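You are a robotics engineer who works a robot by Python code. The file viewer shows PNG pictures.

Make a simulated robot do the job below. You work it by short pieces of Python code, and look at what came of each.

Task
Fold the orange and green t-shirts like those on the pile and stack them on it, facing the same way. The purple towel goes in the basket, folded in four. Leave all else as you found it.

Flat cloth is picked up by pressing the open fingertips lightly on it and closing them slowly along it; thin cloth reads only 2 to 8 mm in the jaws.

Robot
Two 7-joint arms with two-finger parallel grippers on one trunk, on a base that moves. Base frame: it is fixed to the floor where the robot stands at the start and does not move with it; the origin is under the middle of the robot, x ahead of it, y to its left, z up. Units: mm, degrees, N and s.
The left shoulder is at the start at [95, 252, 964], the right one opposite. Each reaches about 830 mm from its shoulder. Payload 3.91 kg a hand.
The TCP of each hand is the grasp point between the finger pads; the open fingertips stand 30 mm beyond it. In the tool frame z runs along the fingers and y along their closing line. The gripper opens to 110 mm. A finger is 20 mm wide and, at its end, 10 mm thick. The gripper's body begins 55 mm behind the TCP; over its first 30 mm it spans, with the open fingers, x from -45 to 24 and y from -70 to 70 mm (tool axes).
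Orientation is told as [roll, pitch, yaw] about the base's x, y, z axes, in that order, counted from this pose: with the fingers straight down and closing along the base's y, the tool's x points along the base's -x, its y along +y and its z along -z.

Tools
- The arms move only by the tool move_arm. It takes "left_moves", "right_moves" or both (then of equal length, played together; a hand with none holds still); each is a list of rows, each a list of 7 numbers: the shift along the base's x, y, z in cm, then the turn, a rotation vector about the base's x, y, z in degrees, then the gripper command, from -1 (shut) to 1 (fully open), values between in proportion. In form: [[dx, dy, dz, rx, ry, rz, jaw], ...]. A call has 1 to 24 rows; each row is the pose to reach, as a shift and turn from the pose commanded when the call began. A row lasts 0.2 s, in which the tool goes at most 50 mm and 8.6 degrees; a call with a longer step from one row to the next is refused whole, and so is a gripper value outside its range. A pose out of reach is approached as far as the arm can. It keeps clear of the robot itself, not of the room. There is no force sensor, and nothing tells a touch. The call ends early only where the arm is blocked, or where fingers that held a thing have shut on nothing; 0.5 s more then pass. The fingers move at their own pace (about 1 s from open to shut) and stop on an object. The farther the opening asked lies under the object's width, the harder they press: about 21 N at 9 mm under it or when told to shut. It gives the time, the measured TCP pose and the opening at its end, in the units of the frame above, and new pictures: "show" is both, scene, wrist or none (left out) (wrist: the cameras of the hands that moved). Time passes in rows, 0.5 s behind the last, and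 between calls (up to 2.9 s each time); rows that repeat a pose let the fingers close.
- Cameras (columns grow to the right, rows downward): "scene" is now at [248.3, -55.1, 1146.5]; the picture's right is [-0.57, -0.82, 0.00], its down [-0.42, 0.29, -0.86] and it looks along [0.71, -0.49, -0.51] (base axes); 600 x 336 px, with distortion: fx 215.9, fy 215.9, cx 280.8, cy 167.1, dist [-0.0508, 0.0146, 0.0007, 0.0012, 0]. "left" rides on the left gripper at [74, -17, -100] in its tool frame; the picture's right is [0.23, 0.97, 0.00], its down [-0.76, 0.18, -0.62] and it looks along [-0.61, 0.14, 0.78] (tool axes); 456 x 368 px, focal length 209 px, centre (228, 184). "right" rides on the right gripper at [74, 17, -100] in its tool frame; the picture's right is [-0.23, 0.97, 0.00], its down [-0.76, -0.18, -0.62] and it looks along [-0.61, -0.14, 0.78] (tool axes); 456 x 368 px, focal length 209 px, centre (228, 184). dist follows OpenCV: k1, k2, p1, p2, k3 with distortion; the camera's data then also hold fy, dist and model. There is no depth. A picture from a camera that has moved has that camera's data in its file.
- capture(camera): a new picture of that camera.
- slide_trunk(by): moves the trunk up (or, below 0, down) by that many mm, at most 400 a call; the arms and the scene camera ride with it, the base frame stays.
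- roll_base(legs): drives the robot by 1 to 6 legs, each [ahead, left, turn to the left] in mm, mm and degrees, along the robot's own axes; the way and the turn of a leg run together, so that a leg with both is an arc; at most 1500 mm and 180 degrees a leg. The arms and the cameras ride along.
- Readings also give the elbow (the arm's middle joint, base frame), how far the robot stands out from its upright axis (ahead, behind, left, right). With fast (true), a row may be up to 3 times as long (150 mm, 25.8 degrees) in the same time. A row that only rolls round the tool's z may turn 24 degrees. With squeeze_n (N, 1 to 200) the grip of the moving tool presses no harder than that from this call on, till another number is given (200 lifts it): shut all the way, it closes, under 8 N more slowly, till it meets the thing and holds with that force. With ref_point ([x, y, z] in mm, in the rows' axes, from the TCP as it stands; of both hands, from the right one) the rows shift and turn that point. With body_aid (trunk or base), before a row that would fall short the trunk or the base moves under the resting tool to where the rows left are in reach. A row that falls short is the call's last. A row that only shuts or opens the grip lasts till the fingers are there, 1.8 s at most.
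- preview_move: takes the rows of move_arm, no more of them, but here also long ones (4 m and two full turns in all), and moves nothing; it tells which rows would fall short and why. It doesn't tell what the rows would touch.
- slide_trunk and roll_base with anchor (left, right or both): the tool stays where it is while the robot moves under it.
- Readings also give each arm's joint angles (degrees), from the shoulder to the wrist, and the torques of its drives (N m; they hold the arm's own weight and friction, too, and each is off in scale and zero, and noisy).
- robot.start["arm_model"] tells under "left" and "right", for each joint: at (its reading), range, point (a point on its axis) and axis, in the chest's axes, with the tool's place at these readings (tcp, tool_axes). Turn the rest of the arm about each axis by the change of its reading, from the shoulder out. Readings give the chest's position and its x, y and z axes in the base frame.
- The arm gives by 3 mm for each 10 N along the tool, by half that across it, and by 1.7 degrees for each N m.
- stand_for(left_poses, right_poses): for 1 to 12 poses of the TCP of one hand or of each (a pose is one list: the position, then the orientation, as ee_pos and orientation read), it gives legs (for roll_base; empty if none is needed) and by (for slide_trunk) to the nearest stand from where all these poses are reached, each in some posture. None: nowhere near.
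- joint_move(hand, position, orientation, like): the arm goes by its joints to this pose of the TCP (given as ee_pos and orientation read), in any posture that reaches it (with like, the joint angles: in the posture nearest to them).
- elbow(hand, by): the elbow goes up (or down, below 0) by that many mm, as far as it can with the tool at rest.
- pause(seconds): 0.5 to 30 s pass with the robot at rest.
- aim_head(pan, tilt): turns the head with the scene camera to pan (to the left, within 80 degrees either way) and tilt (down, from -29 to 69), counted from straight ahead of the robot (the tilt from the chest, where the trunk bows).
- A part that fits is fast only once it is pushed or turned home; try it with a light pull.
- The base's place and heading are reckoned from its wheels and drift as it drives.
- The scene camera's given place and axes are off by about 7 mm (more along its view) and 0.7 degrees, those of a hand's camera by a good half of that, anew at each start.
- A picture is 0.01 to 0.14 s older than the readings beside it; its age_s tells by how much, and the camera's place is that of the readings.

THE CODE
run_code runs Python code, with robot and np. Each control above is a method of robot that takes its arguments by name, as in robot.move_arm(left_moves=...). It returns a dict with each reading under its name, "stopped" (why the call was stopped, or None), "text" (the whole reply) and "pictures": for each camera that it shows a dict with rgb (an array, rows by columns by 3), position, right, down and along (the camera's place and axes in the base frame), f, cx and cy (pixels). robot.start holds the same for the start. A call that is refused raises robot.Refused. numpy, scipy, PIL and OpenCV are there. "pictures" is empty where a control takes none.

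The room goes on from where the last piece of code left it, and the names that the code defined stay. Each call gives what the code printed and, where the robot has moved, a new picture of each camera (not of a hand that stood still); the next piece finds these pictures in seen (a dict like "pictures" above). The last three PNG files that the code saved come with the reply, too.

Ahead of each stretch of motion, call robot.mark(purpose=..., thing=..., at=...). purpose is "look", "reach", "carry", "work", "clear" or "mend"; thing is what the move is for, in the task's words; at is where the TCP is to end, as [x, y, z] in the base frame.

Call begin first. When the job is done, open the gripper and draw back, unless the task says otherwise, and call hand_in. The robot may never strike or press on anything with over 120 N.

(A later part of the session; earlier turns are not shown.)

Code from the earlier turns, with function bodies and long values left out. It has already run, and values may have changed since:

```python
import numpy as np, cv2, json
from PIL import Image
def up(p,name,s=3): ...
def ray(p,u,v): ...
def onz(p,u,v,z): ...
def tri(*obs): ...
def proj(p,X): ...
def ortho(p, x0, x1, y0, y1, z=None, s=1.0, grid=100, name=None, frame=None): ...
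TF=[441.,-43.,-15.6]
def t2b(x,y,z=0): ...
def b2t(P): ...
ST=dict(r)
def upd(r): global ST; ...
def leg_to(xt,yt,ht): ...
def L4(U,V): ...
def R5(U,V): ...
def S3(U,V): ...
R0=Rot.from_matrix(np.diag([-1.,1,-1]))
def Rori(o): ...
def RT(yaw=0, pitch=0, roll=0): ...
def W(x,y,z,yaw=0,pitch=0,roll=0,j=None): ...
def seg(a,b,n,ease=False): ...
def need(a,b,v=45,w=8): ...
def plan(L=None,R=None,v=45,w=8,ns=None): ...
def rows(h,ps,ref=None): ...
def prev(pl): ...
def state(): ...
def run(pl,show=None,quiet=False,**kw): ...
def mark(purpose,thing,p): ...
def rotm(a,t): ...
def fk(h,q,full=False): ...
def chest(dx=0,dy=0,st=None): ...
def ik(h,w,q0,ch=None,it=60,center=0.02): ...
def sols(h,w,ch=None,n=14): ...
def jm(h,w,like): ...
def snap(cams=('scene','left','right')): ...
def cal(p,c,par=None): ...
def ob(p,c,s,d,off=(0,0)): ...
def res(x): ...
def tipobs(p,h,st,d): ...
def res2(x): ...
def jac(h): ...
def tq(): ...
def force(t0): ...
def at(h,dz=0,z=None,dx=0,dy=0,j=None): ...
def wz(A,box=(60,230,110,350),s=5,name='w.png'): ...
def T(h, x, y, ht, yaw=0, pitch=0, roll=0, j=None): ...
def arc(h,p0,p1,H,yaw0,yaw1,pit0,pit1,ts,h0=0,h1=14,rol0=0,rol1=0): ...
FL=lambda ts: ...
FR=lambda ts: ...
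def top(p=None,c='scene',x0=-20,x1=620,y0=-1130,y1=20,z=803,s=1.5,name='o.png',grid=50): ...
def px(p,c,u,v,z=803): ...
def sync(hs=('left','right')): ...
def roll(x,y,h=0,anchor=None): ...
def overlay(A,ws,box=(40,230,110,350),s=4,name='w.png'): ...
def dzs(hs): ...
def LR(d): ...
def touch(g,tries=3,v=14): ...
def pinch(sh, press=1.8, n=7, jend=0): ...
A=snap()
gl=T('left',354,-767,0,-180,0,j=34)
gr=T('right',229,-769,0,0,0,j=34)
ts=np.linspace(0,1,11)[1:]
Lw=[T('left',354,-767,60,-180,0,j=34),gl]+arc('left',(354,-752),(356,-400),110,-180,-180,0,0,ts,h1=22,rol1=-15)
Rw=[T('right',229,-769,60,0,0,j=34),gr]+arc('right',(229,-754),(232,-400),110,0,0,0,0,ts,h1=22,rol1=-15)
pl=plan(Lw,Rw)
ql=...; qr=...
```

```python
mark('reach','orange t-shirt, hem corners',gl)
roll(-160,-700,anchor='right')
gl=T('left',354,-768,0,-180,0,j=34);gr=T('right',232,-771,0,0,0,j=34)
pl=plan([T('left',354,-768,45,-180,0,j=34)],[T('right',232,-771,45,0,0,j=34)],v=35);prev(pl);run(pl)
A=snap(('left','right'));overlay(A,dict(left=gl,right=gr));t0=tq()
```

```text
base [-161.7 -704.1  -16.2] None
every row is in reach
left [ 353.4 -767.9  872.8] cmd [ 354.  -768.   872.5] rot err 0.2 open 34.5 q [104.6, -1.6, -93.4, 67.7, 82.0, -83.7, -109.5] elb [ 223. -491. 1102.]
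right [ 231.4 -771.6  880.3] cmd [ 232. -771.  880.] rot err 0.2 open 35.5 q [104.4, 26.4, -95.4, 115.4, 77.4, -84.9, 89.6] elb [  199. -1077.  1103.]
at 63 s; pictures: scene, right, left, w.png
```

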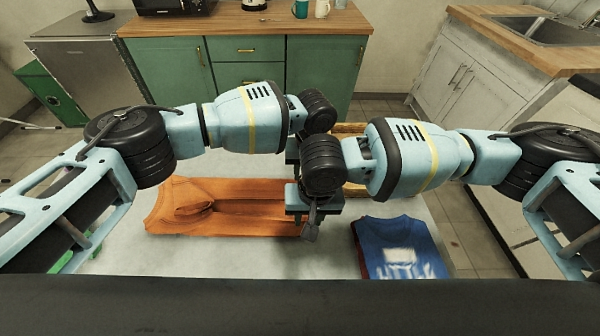

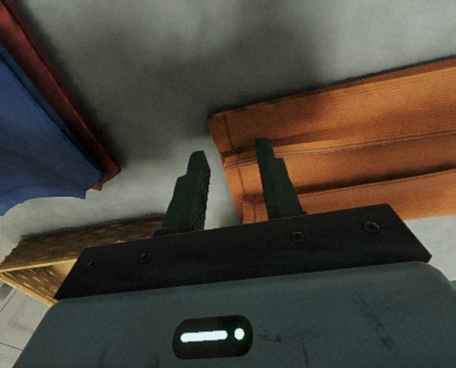

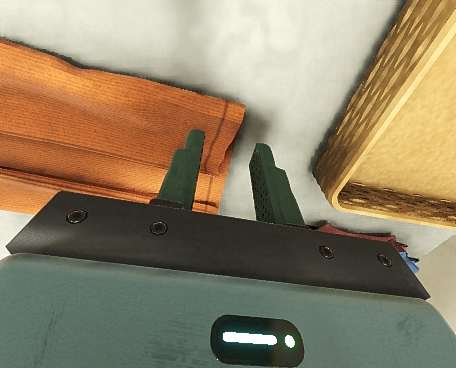

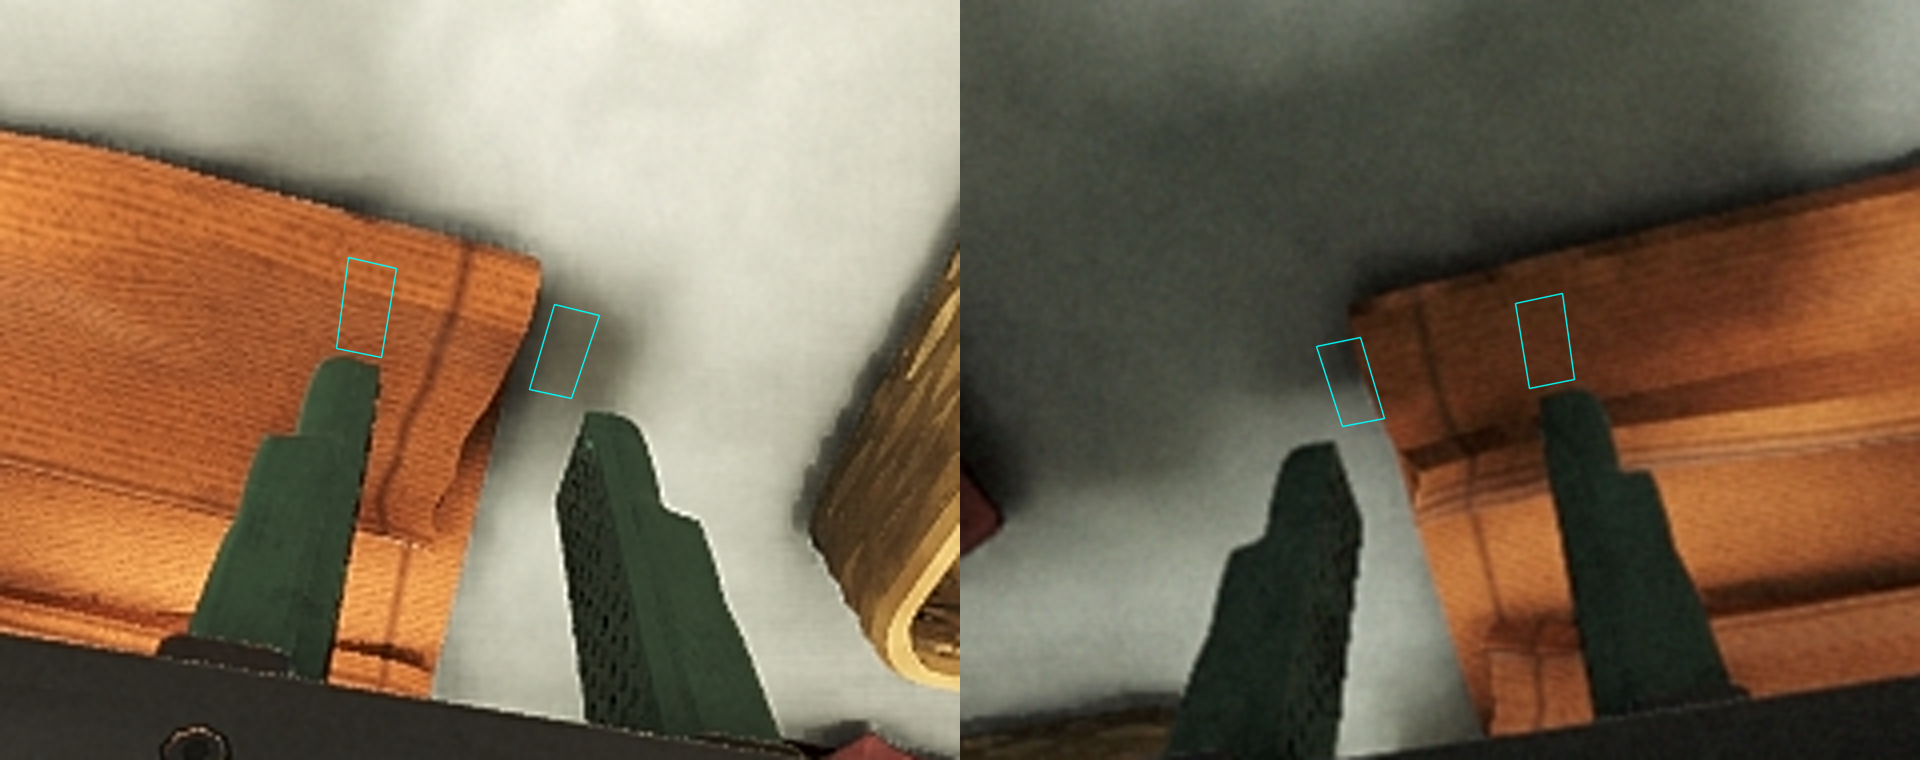

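```python
gl=T('left',355,-765,-1,-180,0,j=34);gr=T('right',231,-774,-1,0,0,j=34)
touch(dict(left=gl,right=gr),v=16);force(t0)
mark('work','orange t-shirt, pinch the hem',T('left',355,-752,0,-180))
pinch(dict(left=(0,13),right=(0,13)),n=7)
A=snap(('left','right'));wz(A,s=4)
```

```text
dz {'left': np.float64(2.7), 'right': np.float64(1.4)} {'left': 829.2, 'right': 835.4}
left F [ 2.3 -2.3  3.6] dz 2.7 open 34.5
right F [3.6 2.2 1.6] dz 1.4 open 35.5
left [ 354.3 -753.8  829.2] cmd [ 355.  -752.   827.4] rot err 0.3 open 6.0 q [100.3, -0.2, -95.1, 67.0, 78.6, -80.0, -110.8] elb [ 219. -483. 1078.]
right [ 231.  -762.2  835.3] cmd [ 231.  -761.   833.6] rot err 0.2 open 7.0 q [100.2, 24.1, -98.7, 111.4, 72.2, -81.4, 89.1] elb [  198. -1065.  1079.]
at 66 s; pictures: scene, right, left, w.png
```

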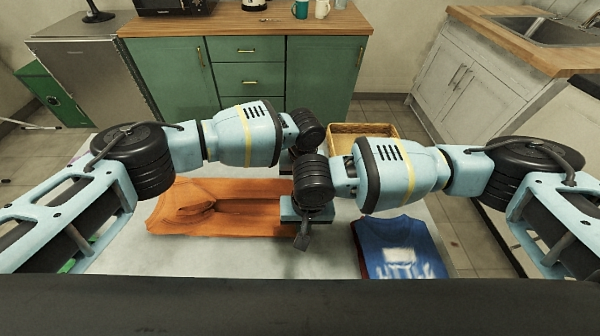

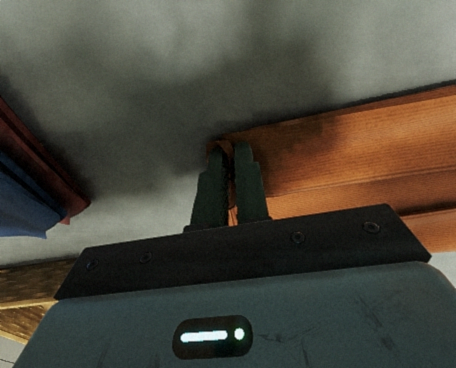

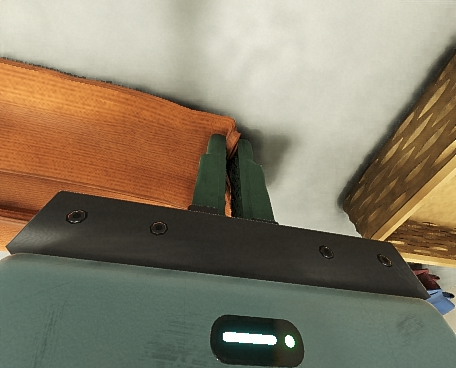

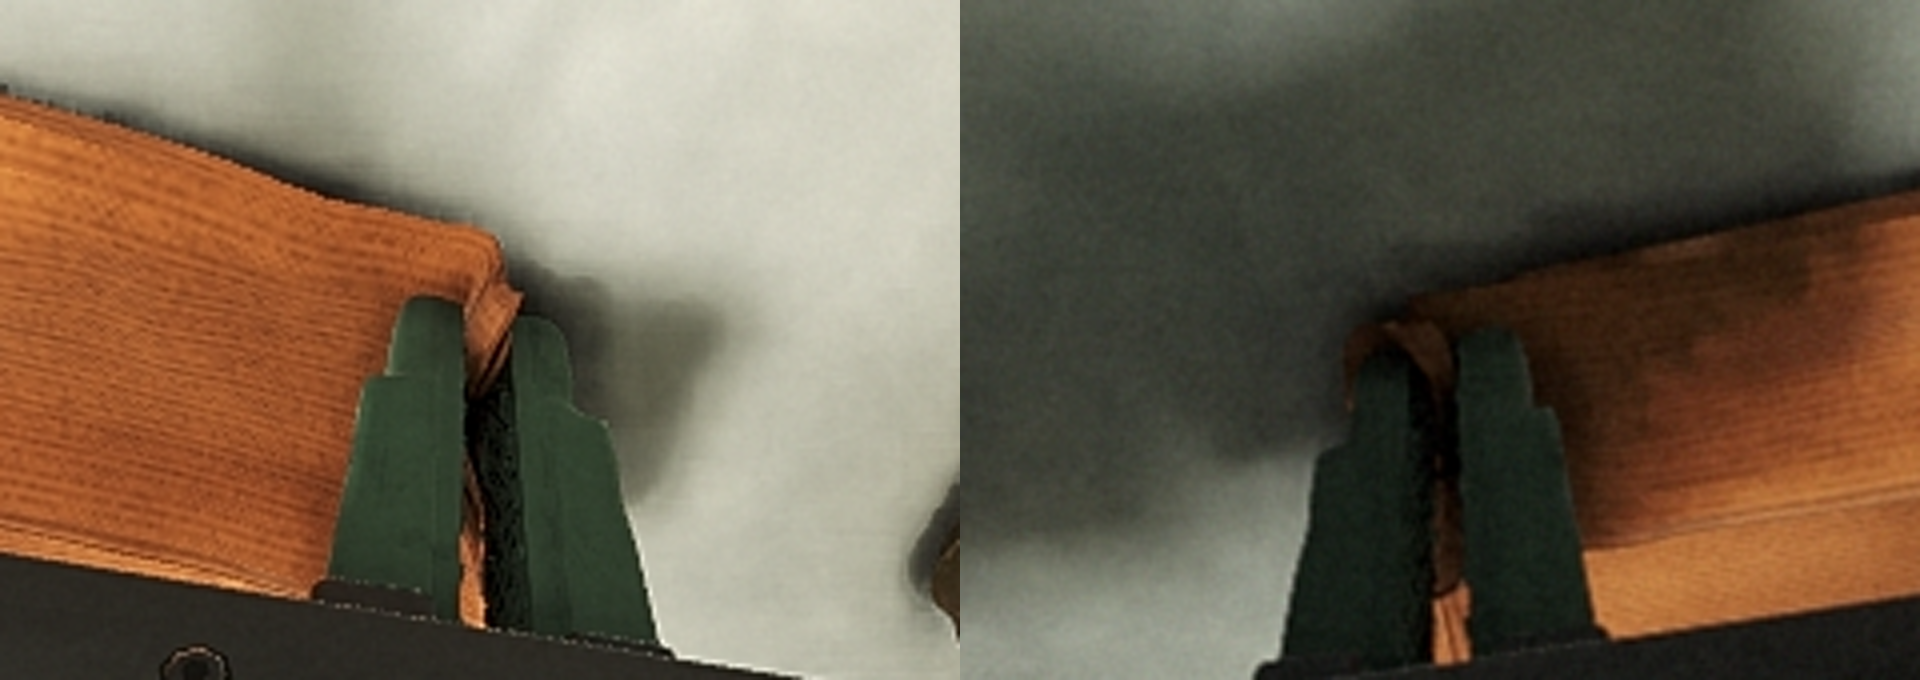

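```python
mark('work','orange t-shirt, fold the hem up to the shoulders',T('left',356,-400,22,-180))
Lw=[T('left',355,-742,35,-180,j=0),T('left',355,-715,72,-180,j=0),T('left',355,-675,100,-180,j=0)]
Rw=[T('right',231,-751,35,0,j=0),T('right',231,-724,72,0,j=0),T('right',231,-683,100,0,j=0)]
run(plan(Lw,Rw,v=24))
A=snap();wz(A,(0,230,0,456),2);up(A['scene']['rgb'][120:290,120:460],'s.png',5)
```

```text
left [ 355.1 -674.9  927.9] cmd [ 355.  -675.   927.5] rot err 0.2 open 5.8 q [109.0, 14.9, -90.2, 85.3, 84.7, -88.1, -109.0] elb [ 226. -395. 1131.]
right [ 230.6 -683.2  935.3] cmd [ 231. -683.  935.] rot err 0.2 open 3.5 q [108.4, 11.4, -90.3, 106.1, 83.9, -90.0, 94.1] elb [ 223. -993. 1127.]
at 68 s; pictures: scene, right, left, w.png, s.png
```

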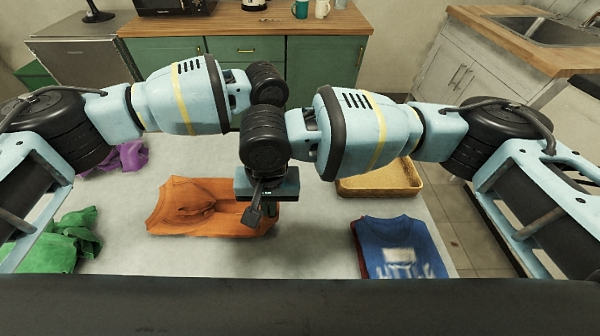

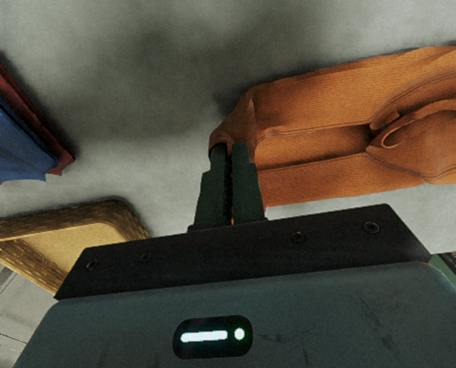

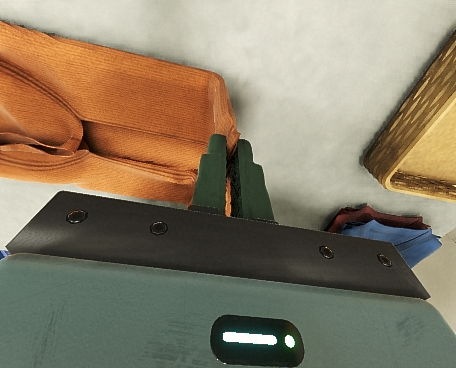

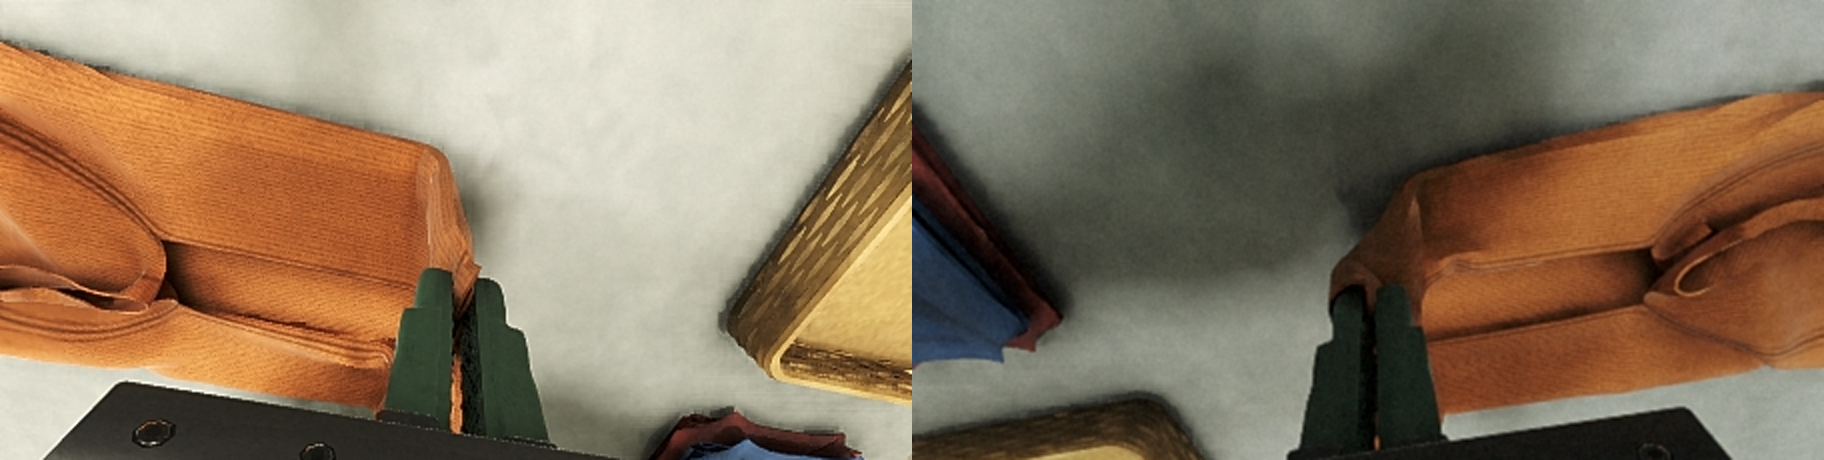

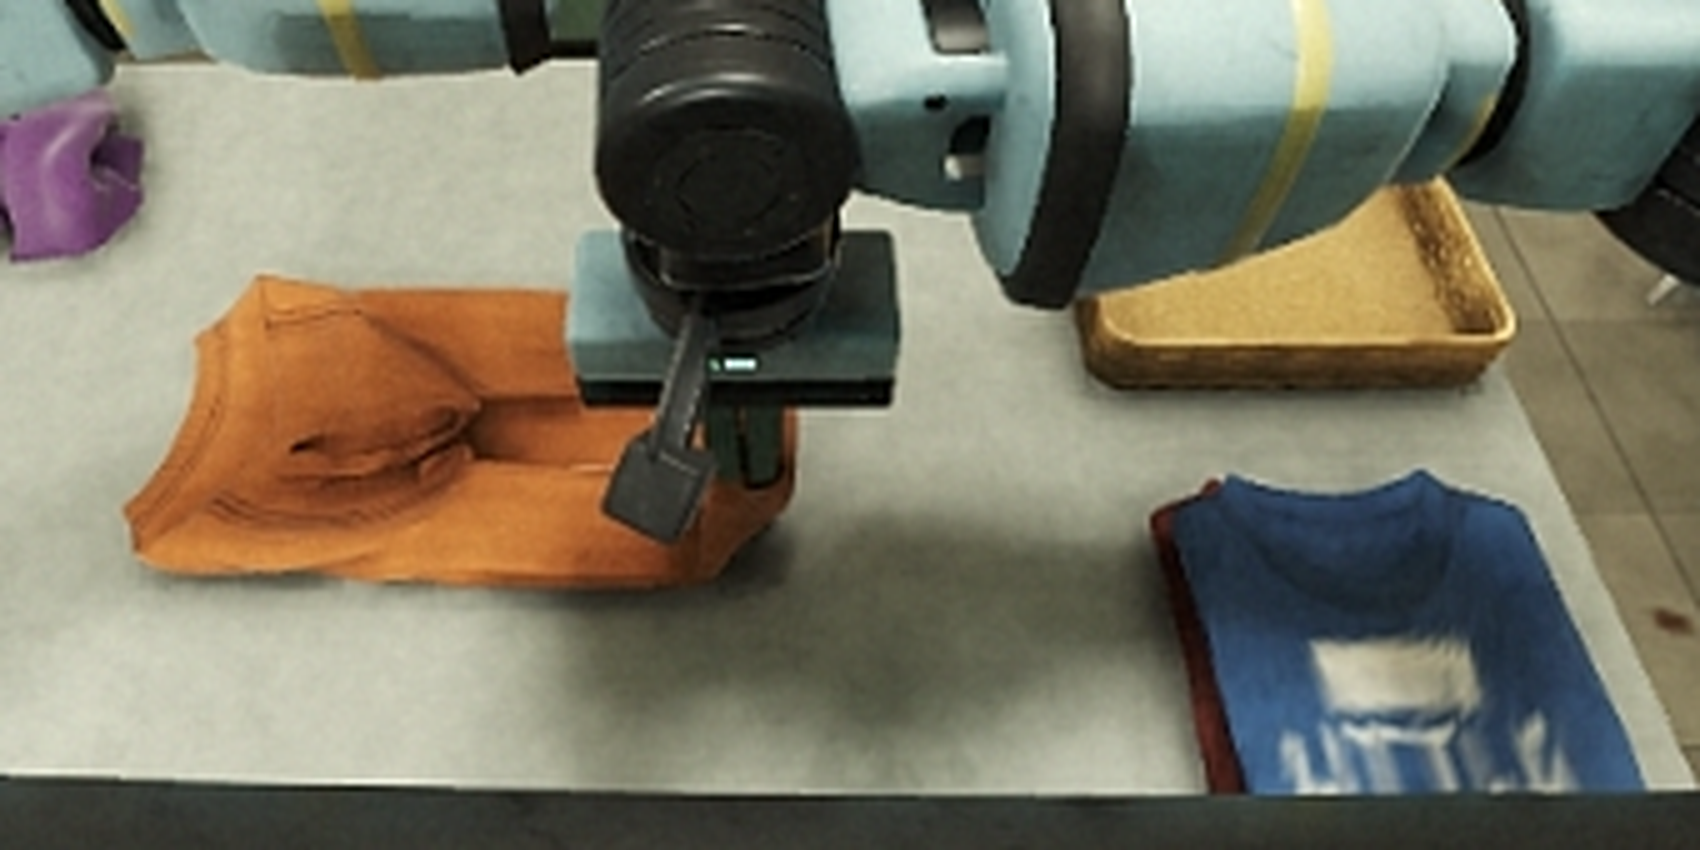

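```python
roll(-160,-500)
Lw=[T('left',357,-432,72,-180,0,-8,j=0),T('left',358,-405,42,-180,0,-16,j=0),T('left',358,-396,26,-180,0,-20,j=0)]
Rw=[T('right',233,-430,72,0,0,-8,j=0),T('right',234,-401,42,0,0,-16,j=0),T('right',234,-392,26,0,0,-20,j=0)]
pl=plan(Lw,Rw,v=22);prev(pl)
```

```text
base [-163.3 -496.   -15.6] None
every row is in reach
at 71 s; pictures: scene, right, left
```

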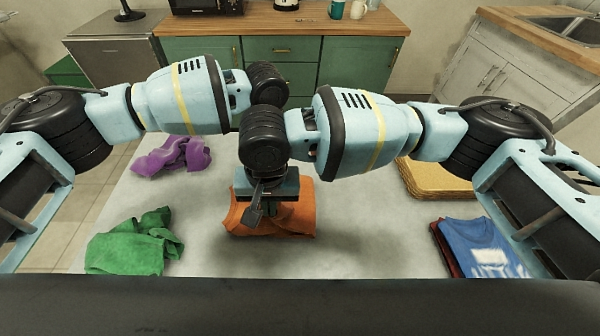

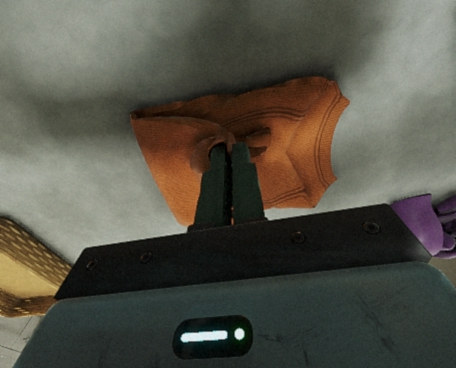

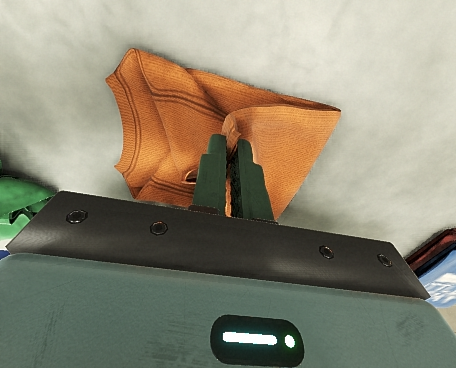

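```python
A=dict(seen)
for n,(u,v,z) in dict(nf=(105,80,805),nn=(115,166,805),shf=(133,48,815),cf=(341,110,812)).items(): print('L',n,px(A['left'],'left',u,v,z))
for n,(u,v,z) in dict(nn=(350,100,805),nf=(337,179,805),shn=(333,80,815),cn=(130,113,812)).items(): print('R',n,px(A['right'],'right',u,v,z))
state()
```

```text
L nf [ 352.9 -347.   805. ]
L nn [ 249.7 -346.6  805. ]
L shf [ 388.2 -378.3  815. ]
L cf [ 381.2 -582.7  812. ]
R nn [ 248.7 -352.3  805. ]
R nf [ 354.9 -355.1  805. ]
R shn [ 221.7 -375.4  815. ]
R cn [ 210.4 -583.5  812. ]
left [ 356.2 -467.5  927.5] cmd [ 356.2 -467.5  927.5] rot err 0.0 open 6.0 q [109.0, 14.8, -90.2, 85.2, 84.7, -88.1, -109.1] elb [ 225. -190. 1131.]
right [ 231.7 -476.6  934.8] cmd [ 231.7 -476.6  934.8] rot err 0.0 open 3.5 q [108.4, 11.3, -90.4, 106.0, 84.0, -90.3, 94.2] elb [ 226. -785. 1127.]
at 71 s; pictures: none, as the robot has not moved
```

```python
Lw=[T('left',358,-432,72,-180,0,-8,j=0),T('left',360,-408,42,-180,0,-16,j=0),T('left',361,-399,25,-180,0,-20,j=0)]
Rw=[T('right',235,-438,72,0,0,-8,j=0),T('right',237,-411,42,0,0,-16,j=0),T('right',238,-401,25,0,0,-20,j=0)]
run(plan(Lw,Rw,v=22))
A=snap();wz(A,(0,230,0,456),2);top(A['scene'],x0=120,x1=480,y0=-700,y1=-250,s=2.5,z=812);
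```

```text
left [ 361.4 -388.8  851. ] cmd [ 361.  -388.7  850.7] rot err 0.1 open 6.0 q [94.8, 34.2, -84.8, 91.6, 85.1, -68.1, -125.2] elb [ 173.  -83. 1067.]
right [ 237.5 -390.5  858.6] cmd [ 238.  -390.7  858.2] rot err 0.3 open 3.2 q [103.6, -16.5, -101.0, 70.5, 82.5, -99.0, 88.8] elb [ 201. -627. 1098.]
at 73 s; pictures: scene, right, left, w.png, o.png
```

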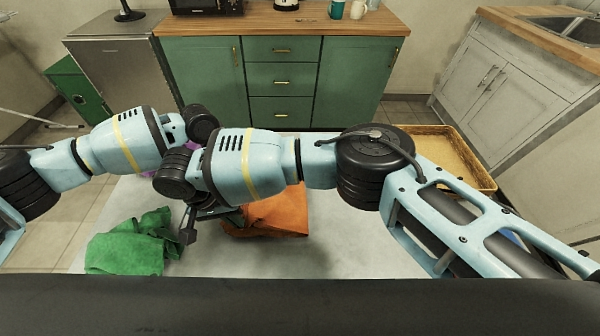

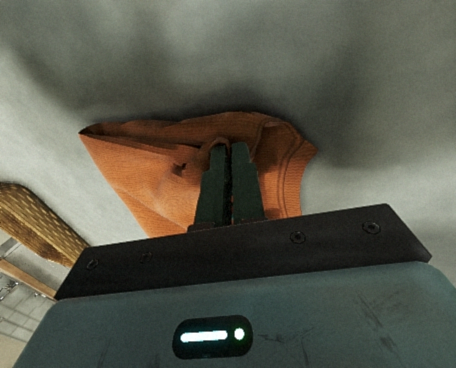

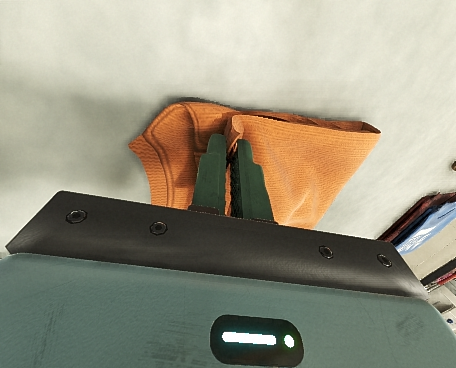

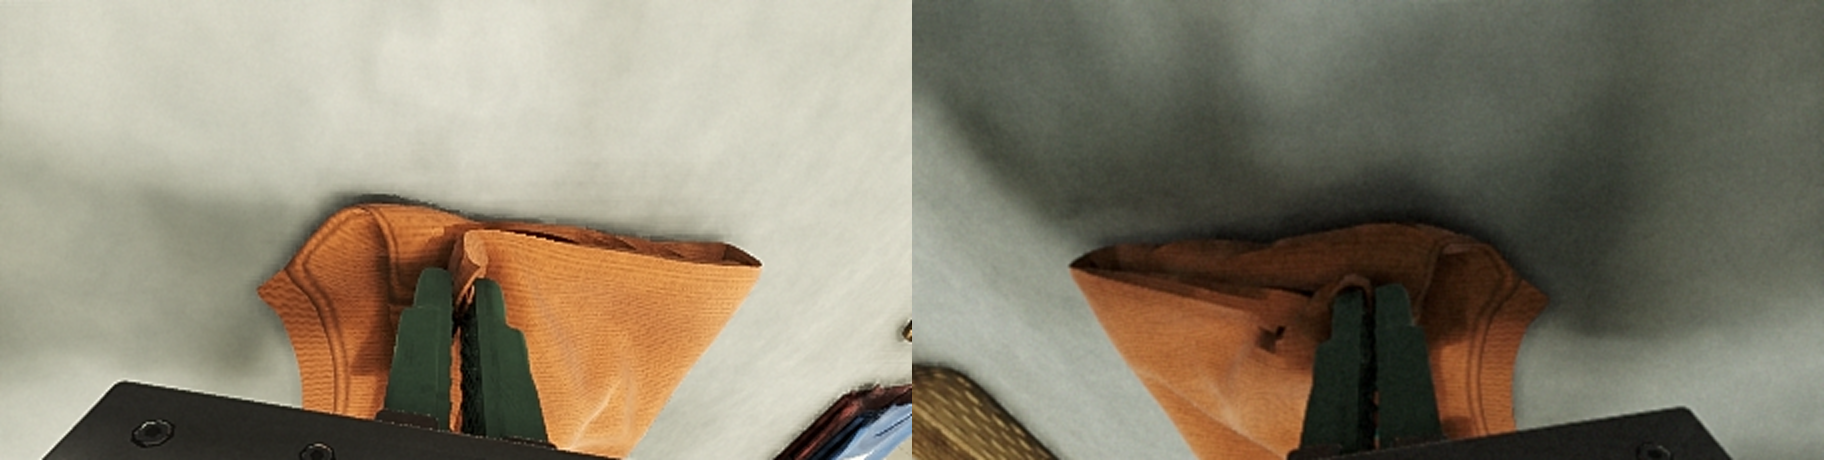

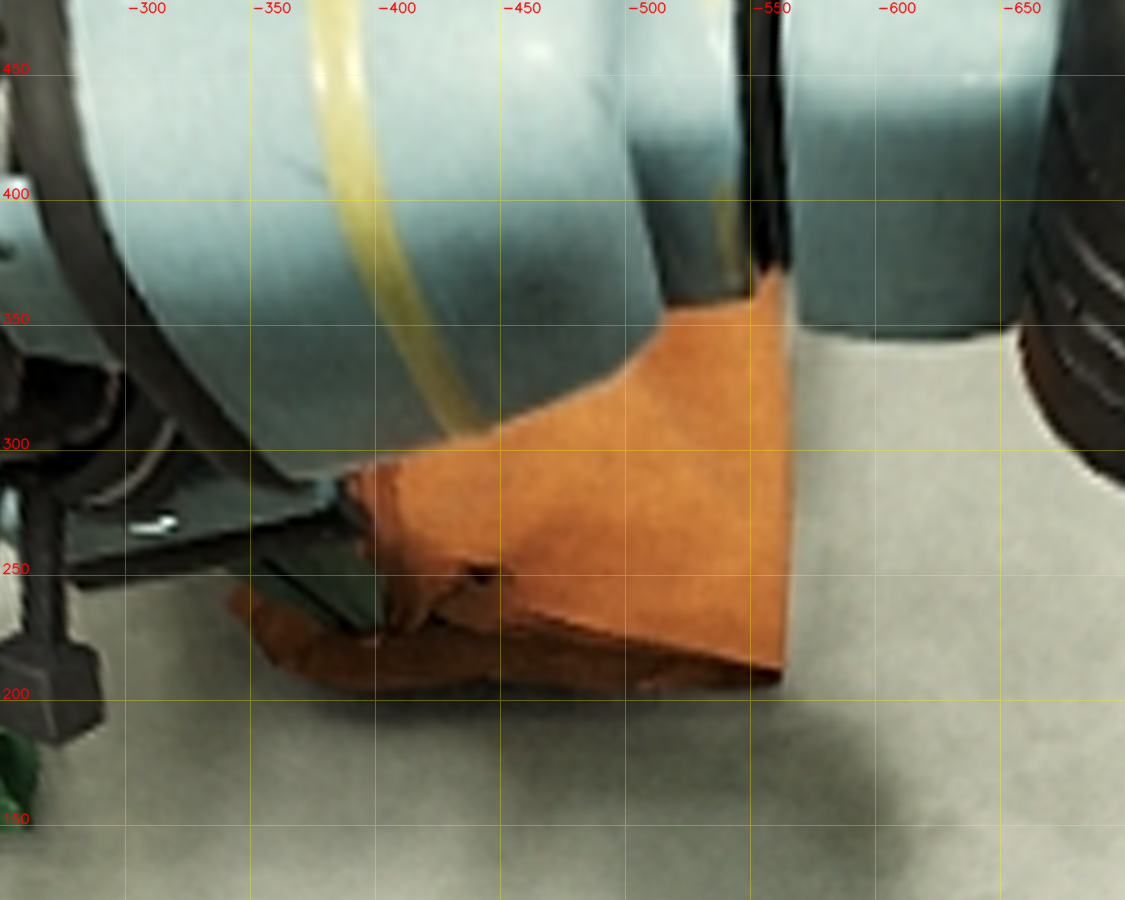

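```python
Lw=[T('left',362,-398,18,-180,0,-16,j=0),T('left',362,-396,16,-180,0,-10,j=18),T('left',362,-366,12,-180,0,-3,j=18),T('left',360,-366,90,-180,0,0,j=44)]
Rw=[T('right',226,-397,18,0,0,-16,j=0),T('right',226,-395,16,0,0,-10,j=18),T('right',228,-368,12,0,0,-3,j=18),T('right',234,-372,90,0,0,0,j=44)]
mark('clear','orange t-shirt, hem',Lw[-1])
pl=plan(Lw,Rw,v=[10,10,11,30],ns=[0,2,0,0]);prev(pl);run(pl)
A=snap();wz(A,(20,230,60,400),3)
def wtop(A,x0,x1,y0,y1,z=810,s=2.5,name='o.png',grid=50):
    Image.fromarray(np.hstack([ortho(cal(A[h],h),x0,x1,y0,y1,z=z,s=s,frame=TF,grid=grid) for h in A if h!='scene'])).save(name)
wtop(A,170,430,-620,-290,z=812)
```

```text
every row is in reach
left [ 360.1 -366.3  918.2] cmd [ 360.  -366.   917.5] rot err 0.1 open 43.8 q [108.1, 30.1, -90.3, 93.8, 84.3, -87.0, -116.2] elb [ 199. -104. 1127.]
right [ 234.3 -372.2  925.1] cmd [ 234. -372.  925.] rot err 0.1 open 44.5 q [107.7, -6.8, -91.0, 86.3, 83.3, -89.5, 93.1] elb [ 221. -680. 1122.]
at 76 s; pictures: scene, right, left, o.png
```

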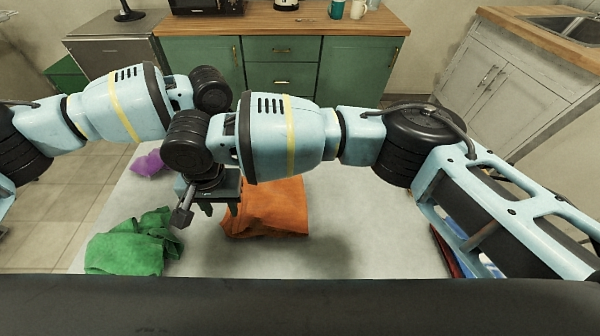

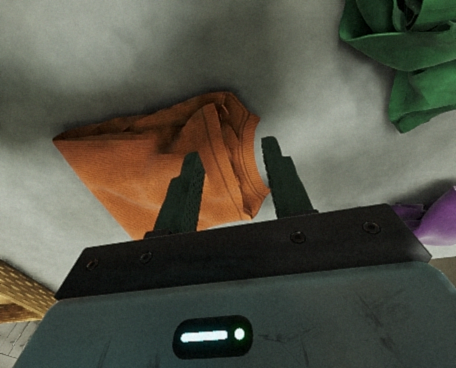

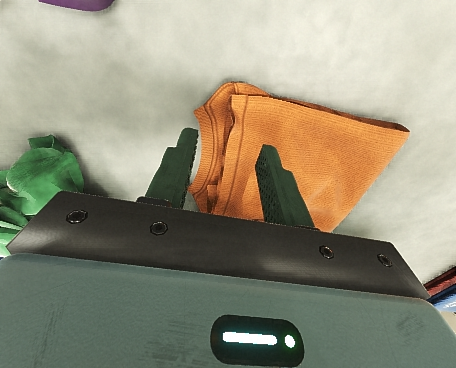

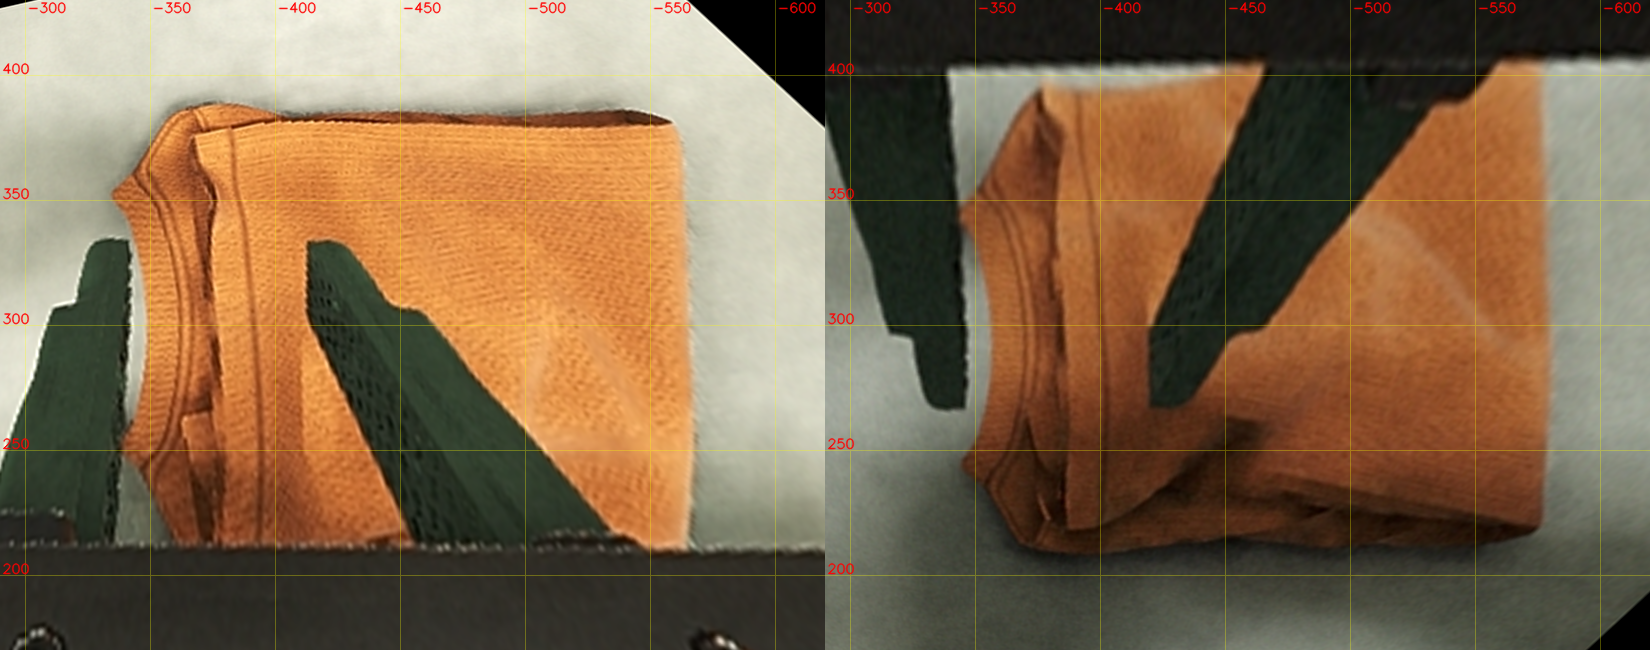

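```python
gl=T('left',367,-372,0,-180,0,j=46);gr=T('right',228,-382,0,0,0,j=50)
mark('reach','orange t-shirt, folded, shoulder corners',gl)
run(plan([T('left',367,-372,34,-180,0,j=46)],[T('right',228,-382,34,0,0,j=50)],v=25),quiet=True)
A=snap(('left','right'));overlay(A,dict(left=gl,right=gr));t0=tq()
```

```text
at 78 s; pictures: scene, right, left, w.png
```

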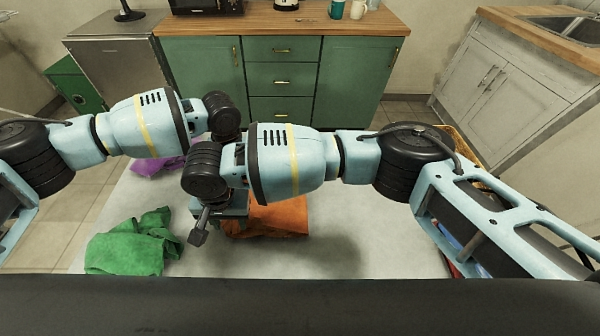

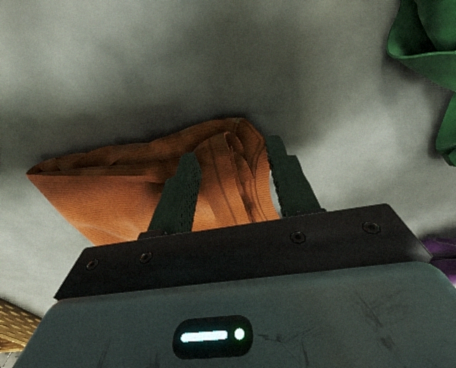

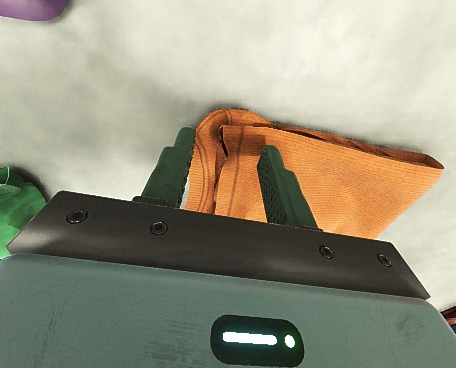

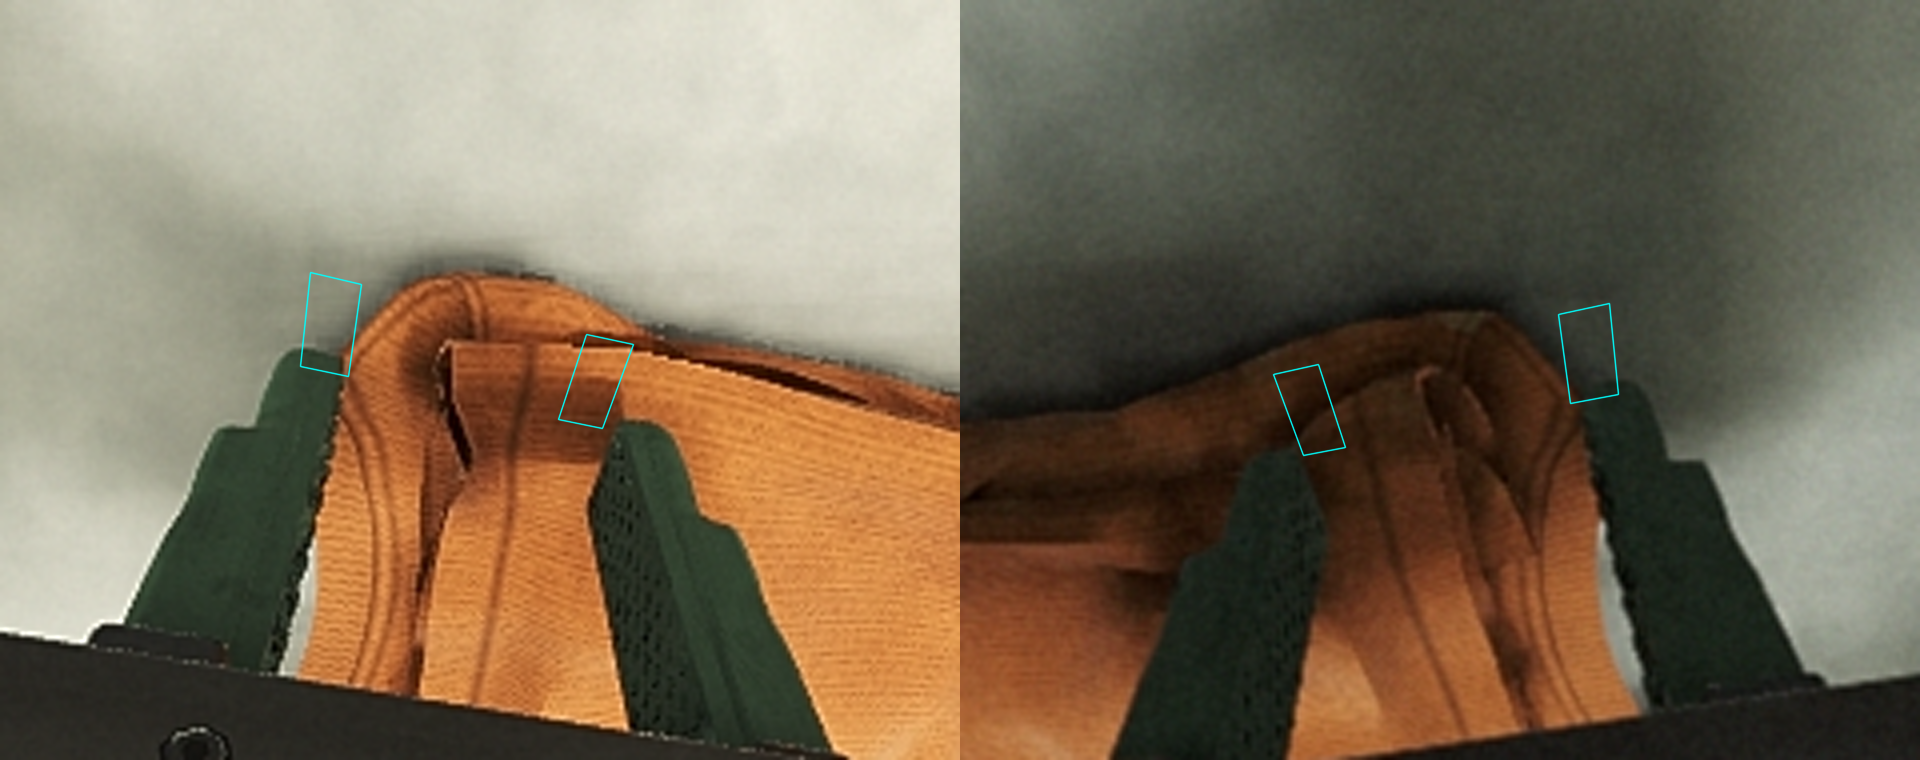

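```python
gl=T('left',365,-373,-1,-180,0,j=46);gr=T('right',235,-384,-1,0,0,j=50)
touch(dict(left=gl,right=gr),v=14);force(t0)
mark('work','orange t-shirt, pinch shoulders and hem',T('left',365,-388,0,-180))
pinch(dict(left=(0,-16),right=(0,-18)),n=8,press=2.2)
A=snap(('left','right'));wz(A,s=4)
```

```text
dz {'left': np.float64(5.5), 'right': np.float64(4.0)} {'left': 832.0, 'right': 838.0}
left F [ 2.4 -0.4 11.3] dz 5.5 open 46.5
right F [-0.9 -1.2 11. ] dz 4.0 open 50.5
left [ 365.2 -388.9  833.1] cmd [ 365.  -389.   829.8] rot err 0.1 open 7.8 q [99.9, 24.6, -92.8, 85.9, 77.4, -80.3, -117.3] elb [ 201. -134. 1080.]
right [ 234.4 -400.8  838.8] cmd [ 235.  -402.   835.8] rot err 0.4 open 7.2 q [100.4, -2.2, -97.9, 88.2, 75.9, -82.1, 92.2] elb [ 217. -707. 1076.]
at 81 s; pictures: scene, right, left, w.png
```

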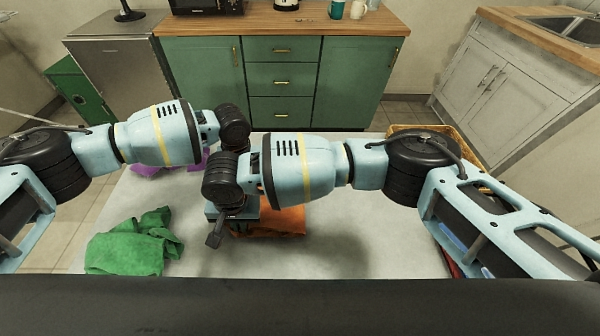

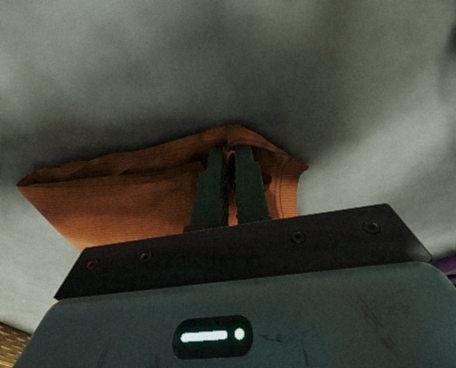

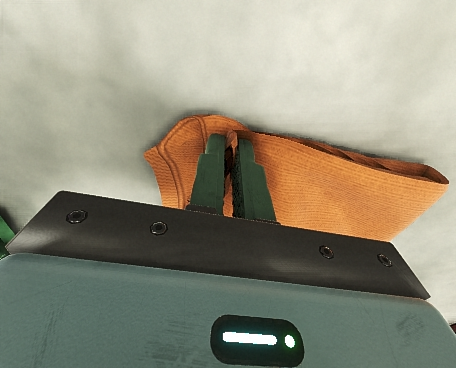

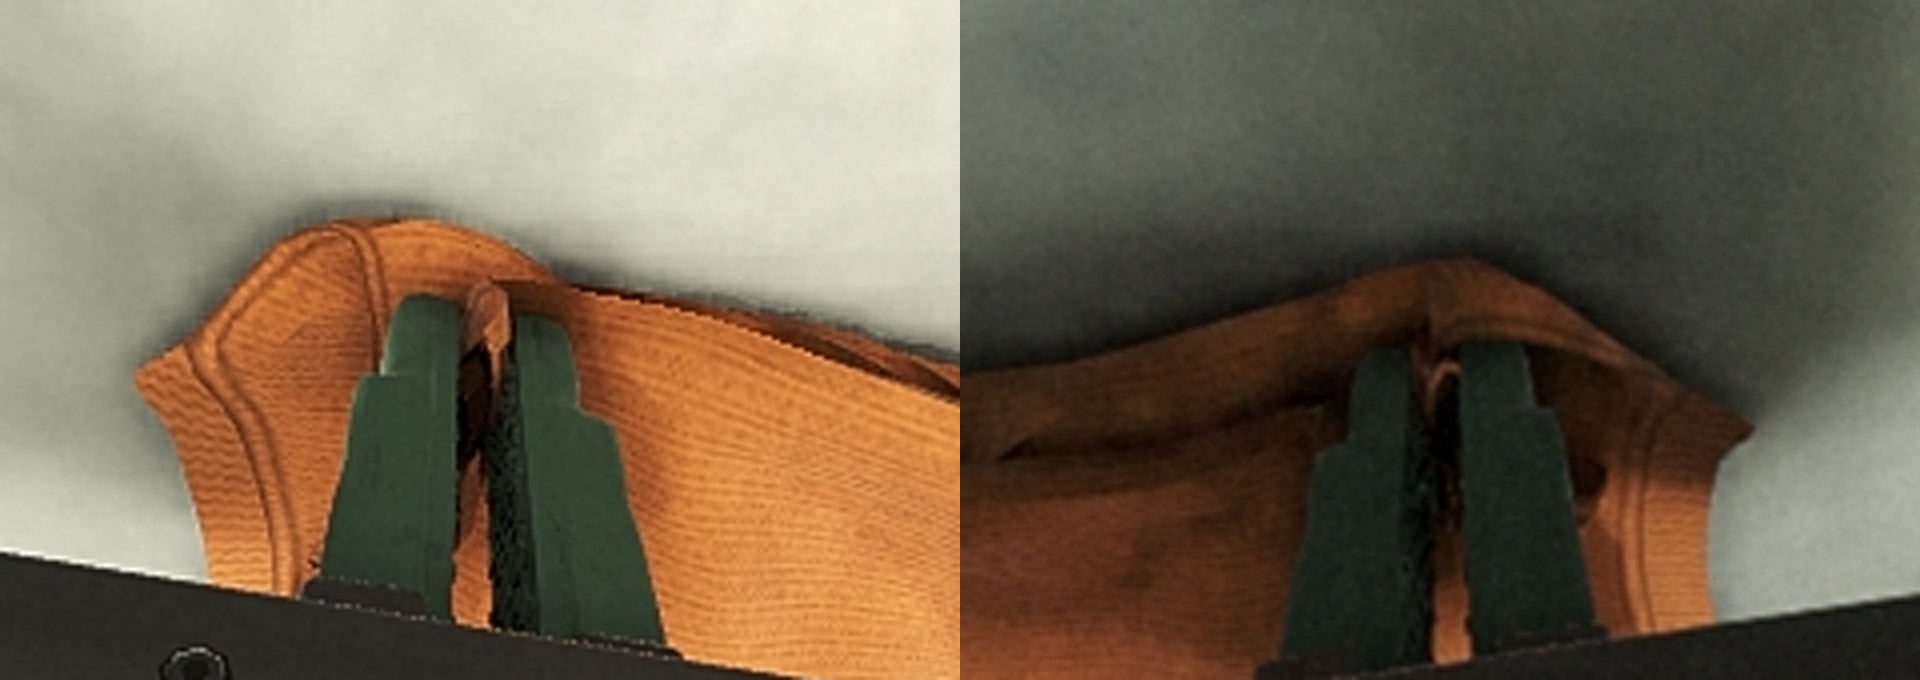

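```python
mark('mend','orange t-shirt, grip shoulders and hem anew',T('left',365,-377,4,-180))
Lw=[T('left',365,-386,11,-180,0,-3,j=16),T('left',365,-377,19,-180,0,-12,j=43),T('left',365,-377,19,-180,0,-12,j=43)]
Rw=[T('right',235,-397,11,0,0,-3,j=16),T('right',235,-385,19,0,0,-12,j=48),T('right',235,-385,19,0,0,-12,j=48)]
run(plan(Lw,Rw,ns=[1,3,1]),quiet=True);t0=tq()
gl=T('left',365,-377,3,-180,0,-12,j=43);gr=T('right',235,-385,3.5,0,0,-12,j=48)
touch(dict(left=gl,right=gr),v=8);force(t0)
A=snap(('left','right'));wz(A,s=4)
```

```text
dz {'left': np.float64(2.2), 'right': np.float64(1.4)} {'left': 832.0, 'right': 839.2}
left F [1.6 0.4 2.7] dz 2.2 open 43.0
right F [ 1.1 -0.8  4.4] dz 1.4 open 47.5
at 83 s; pictures: scene, right, left, w.png
```

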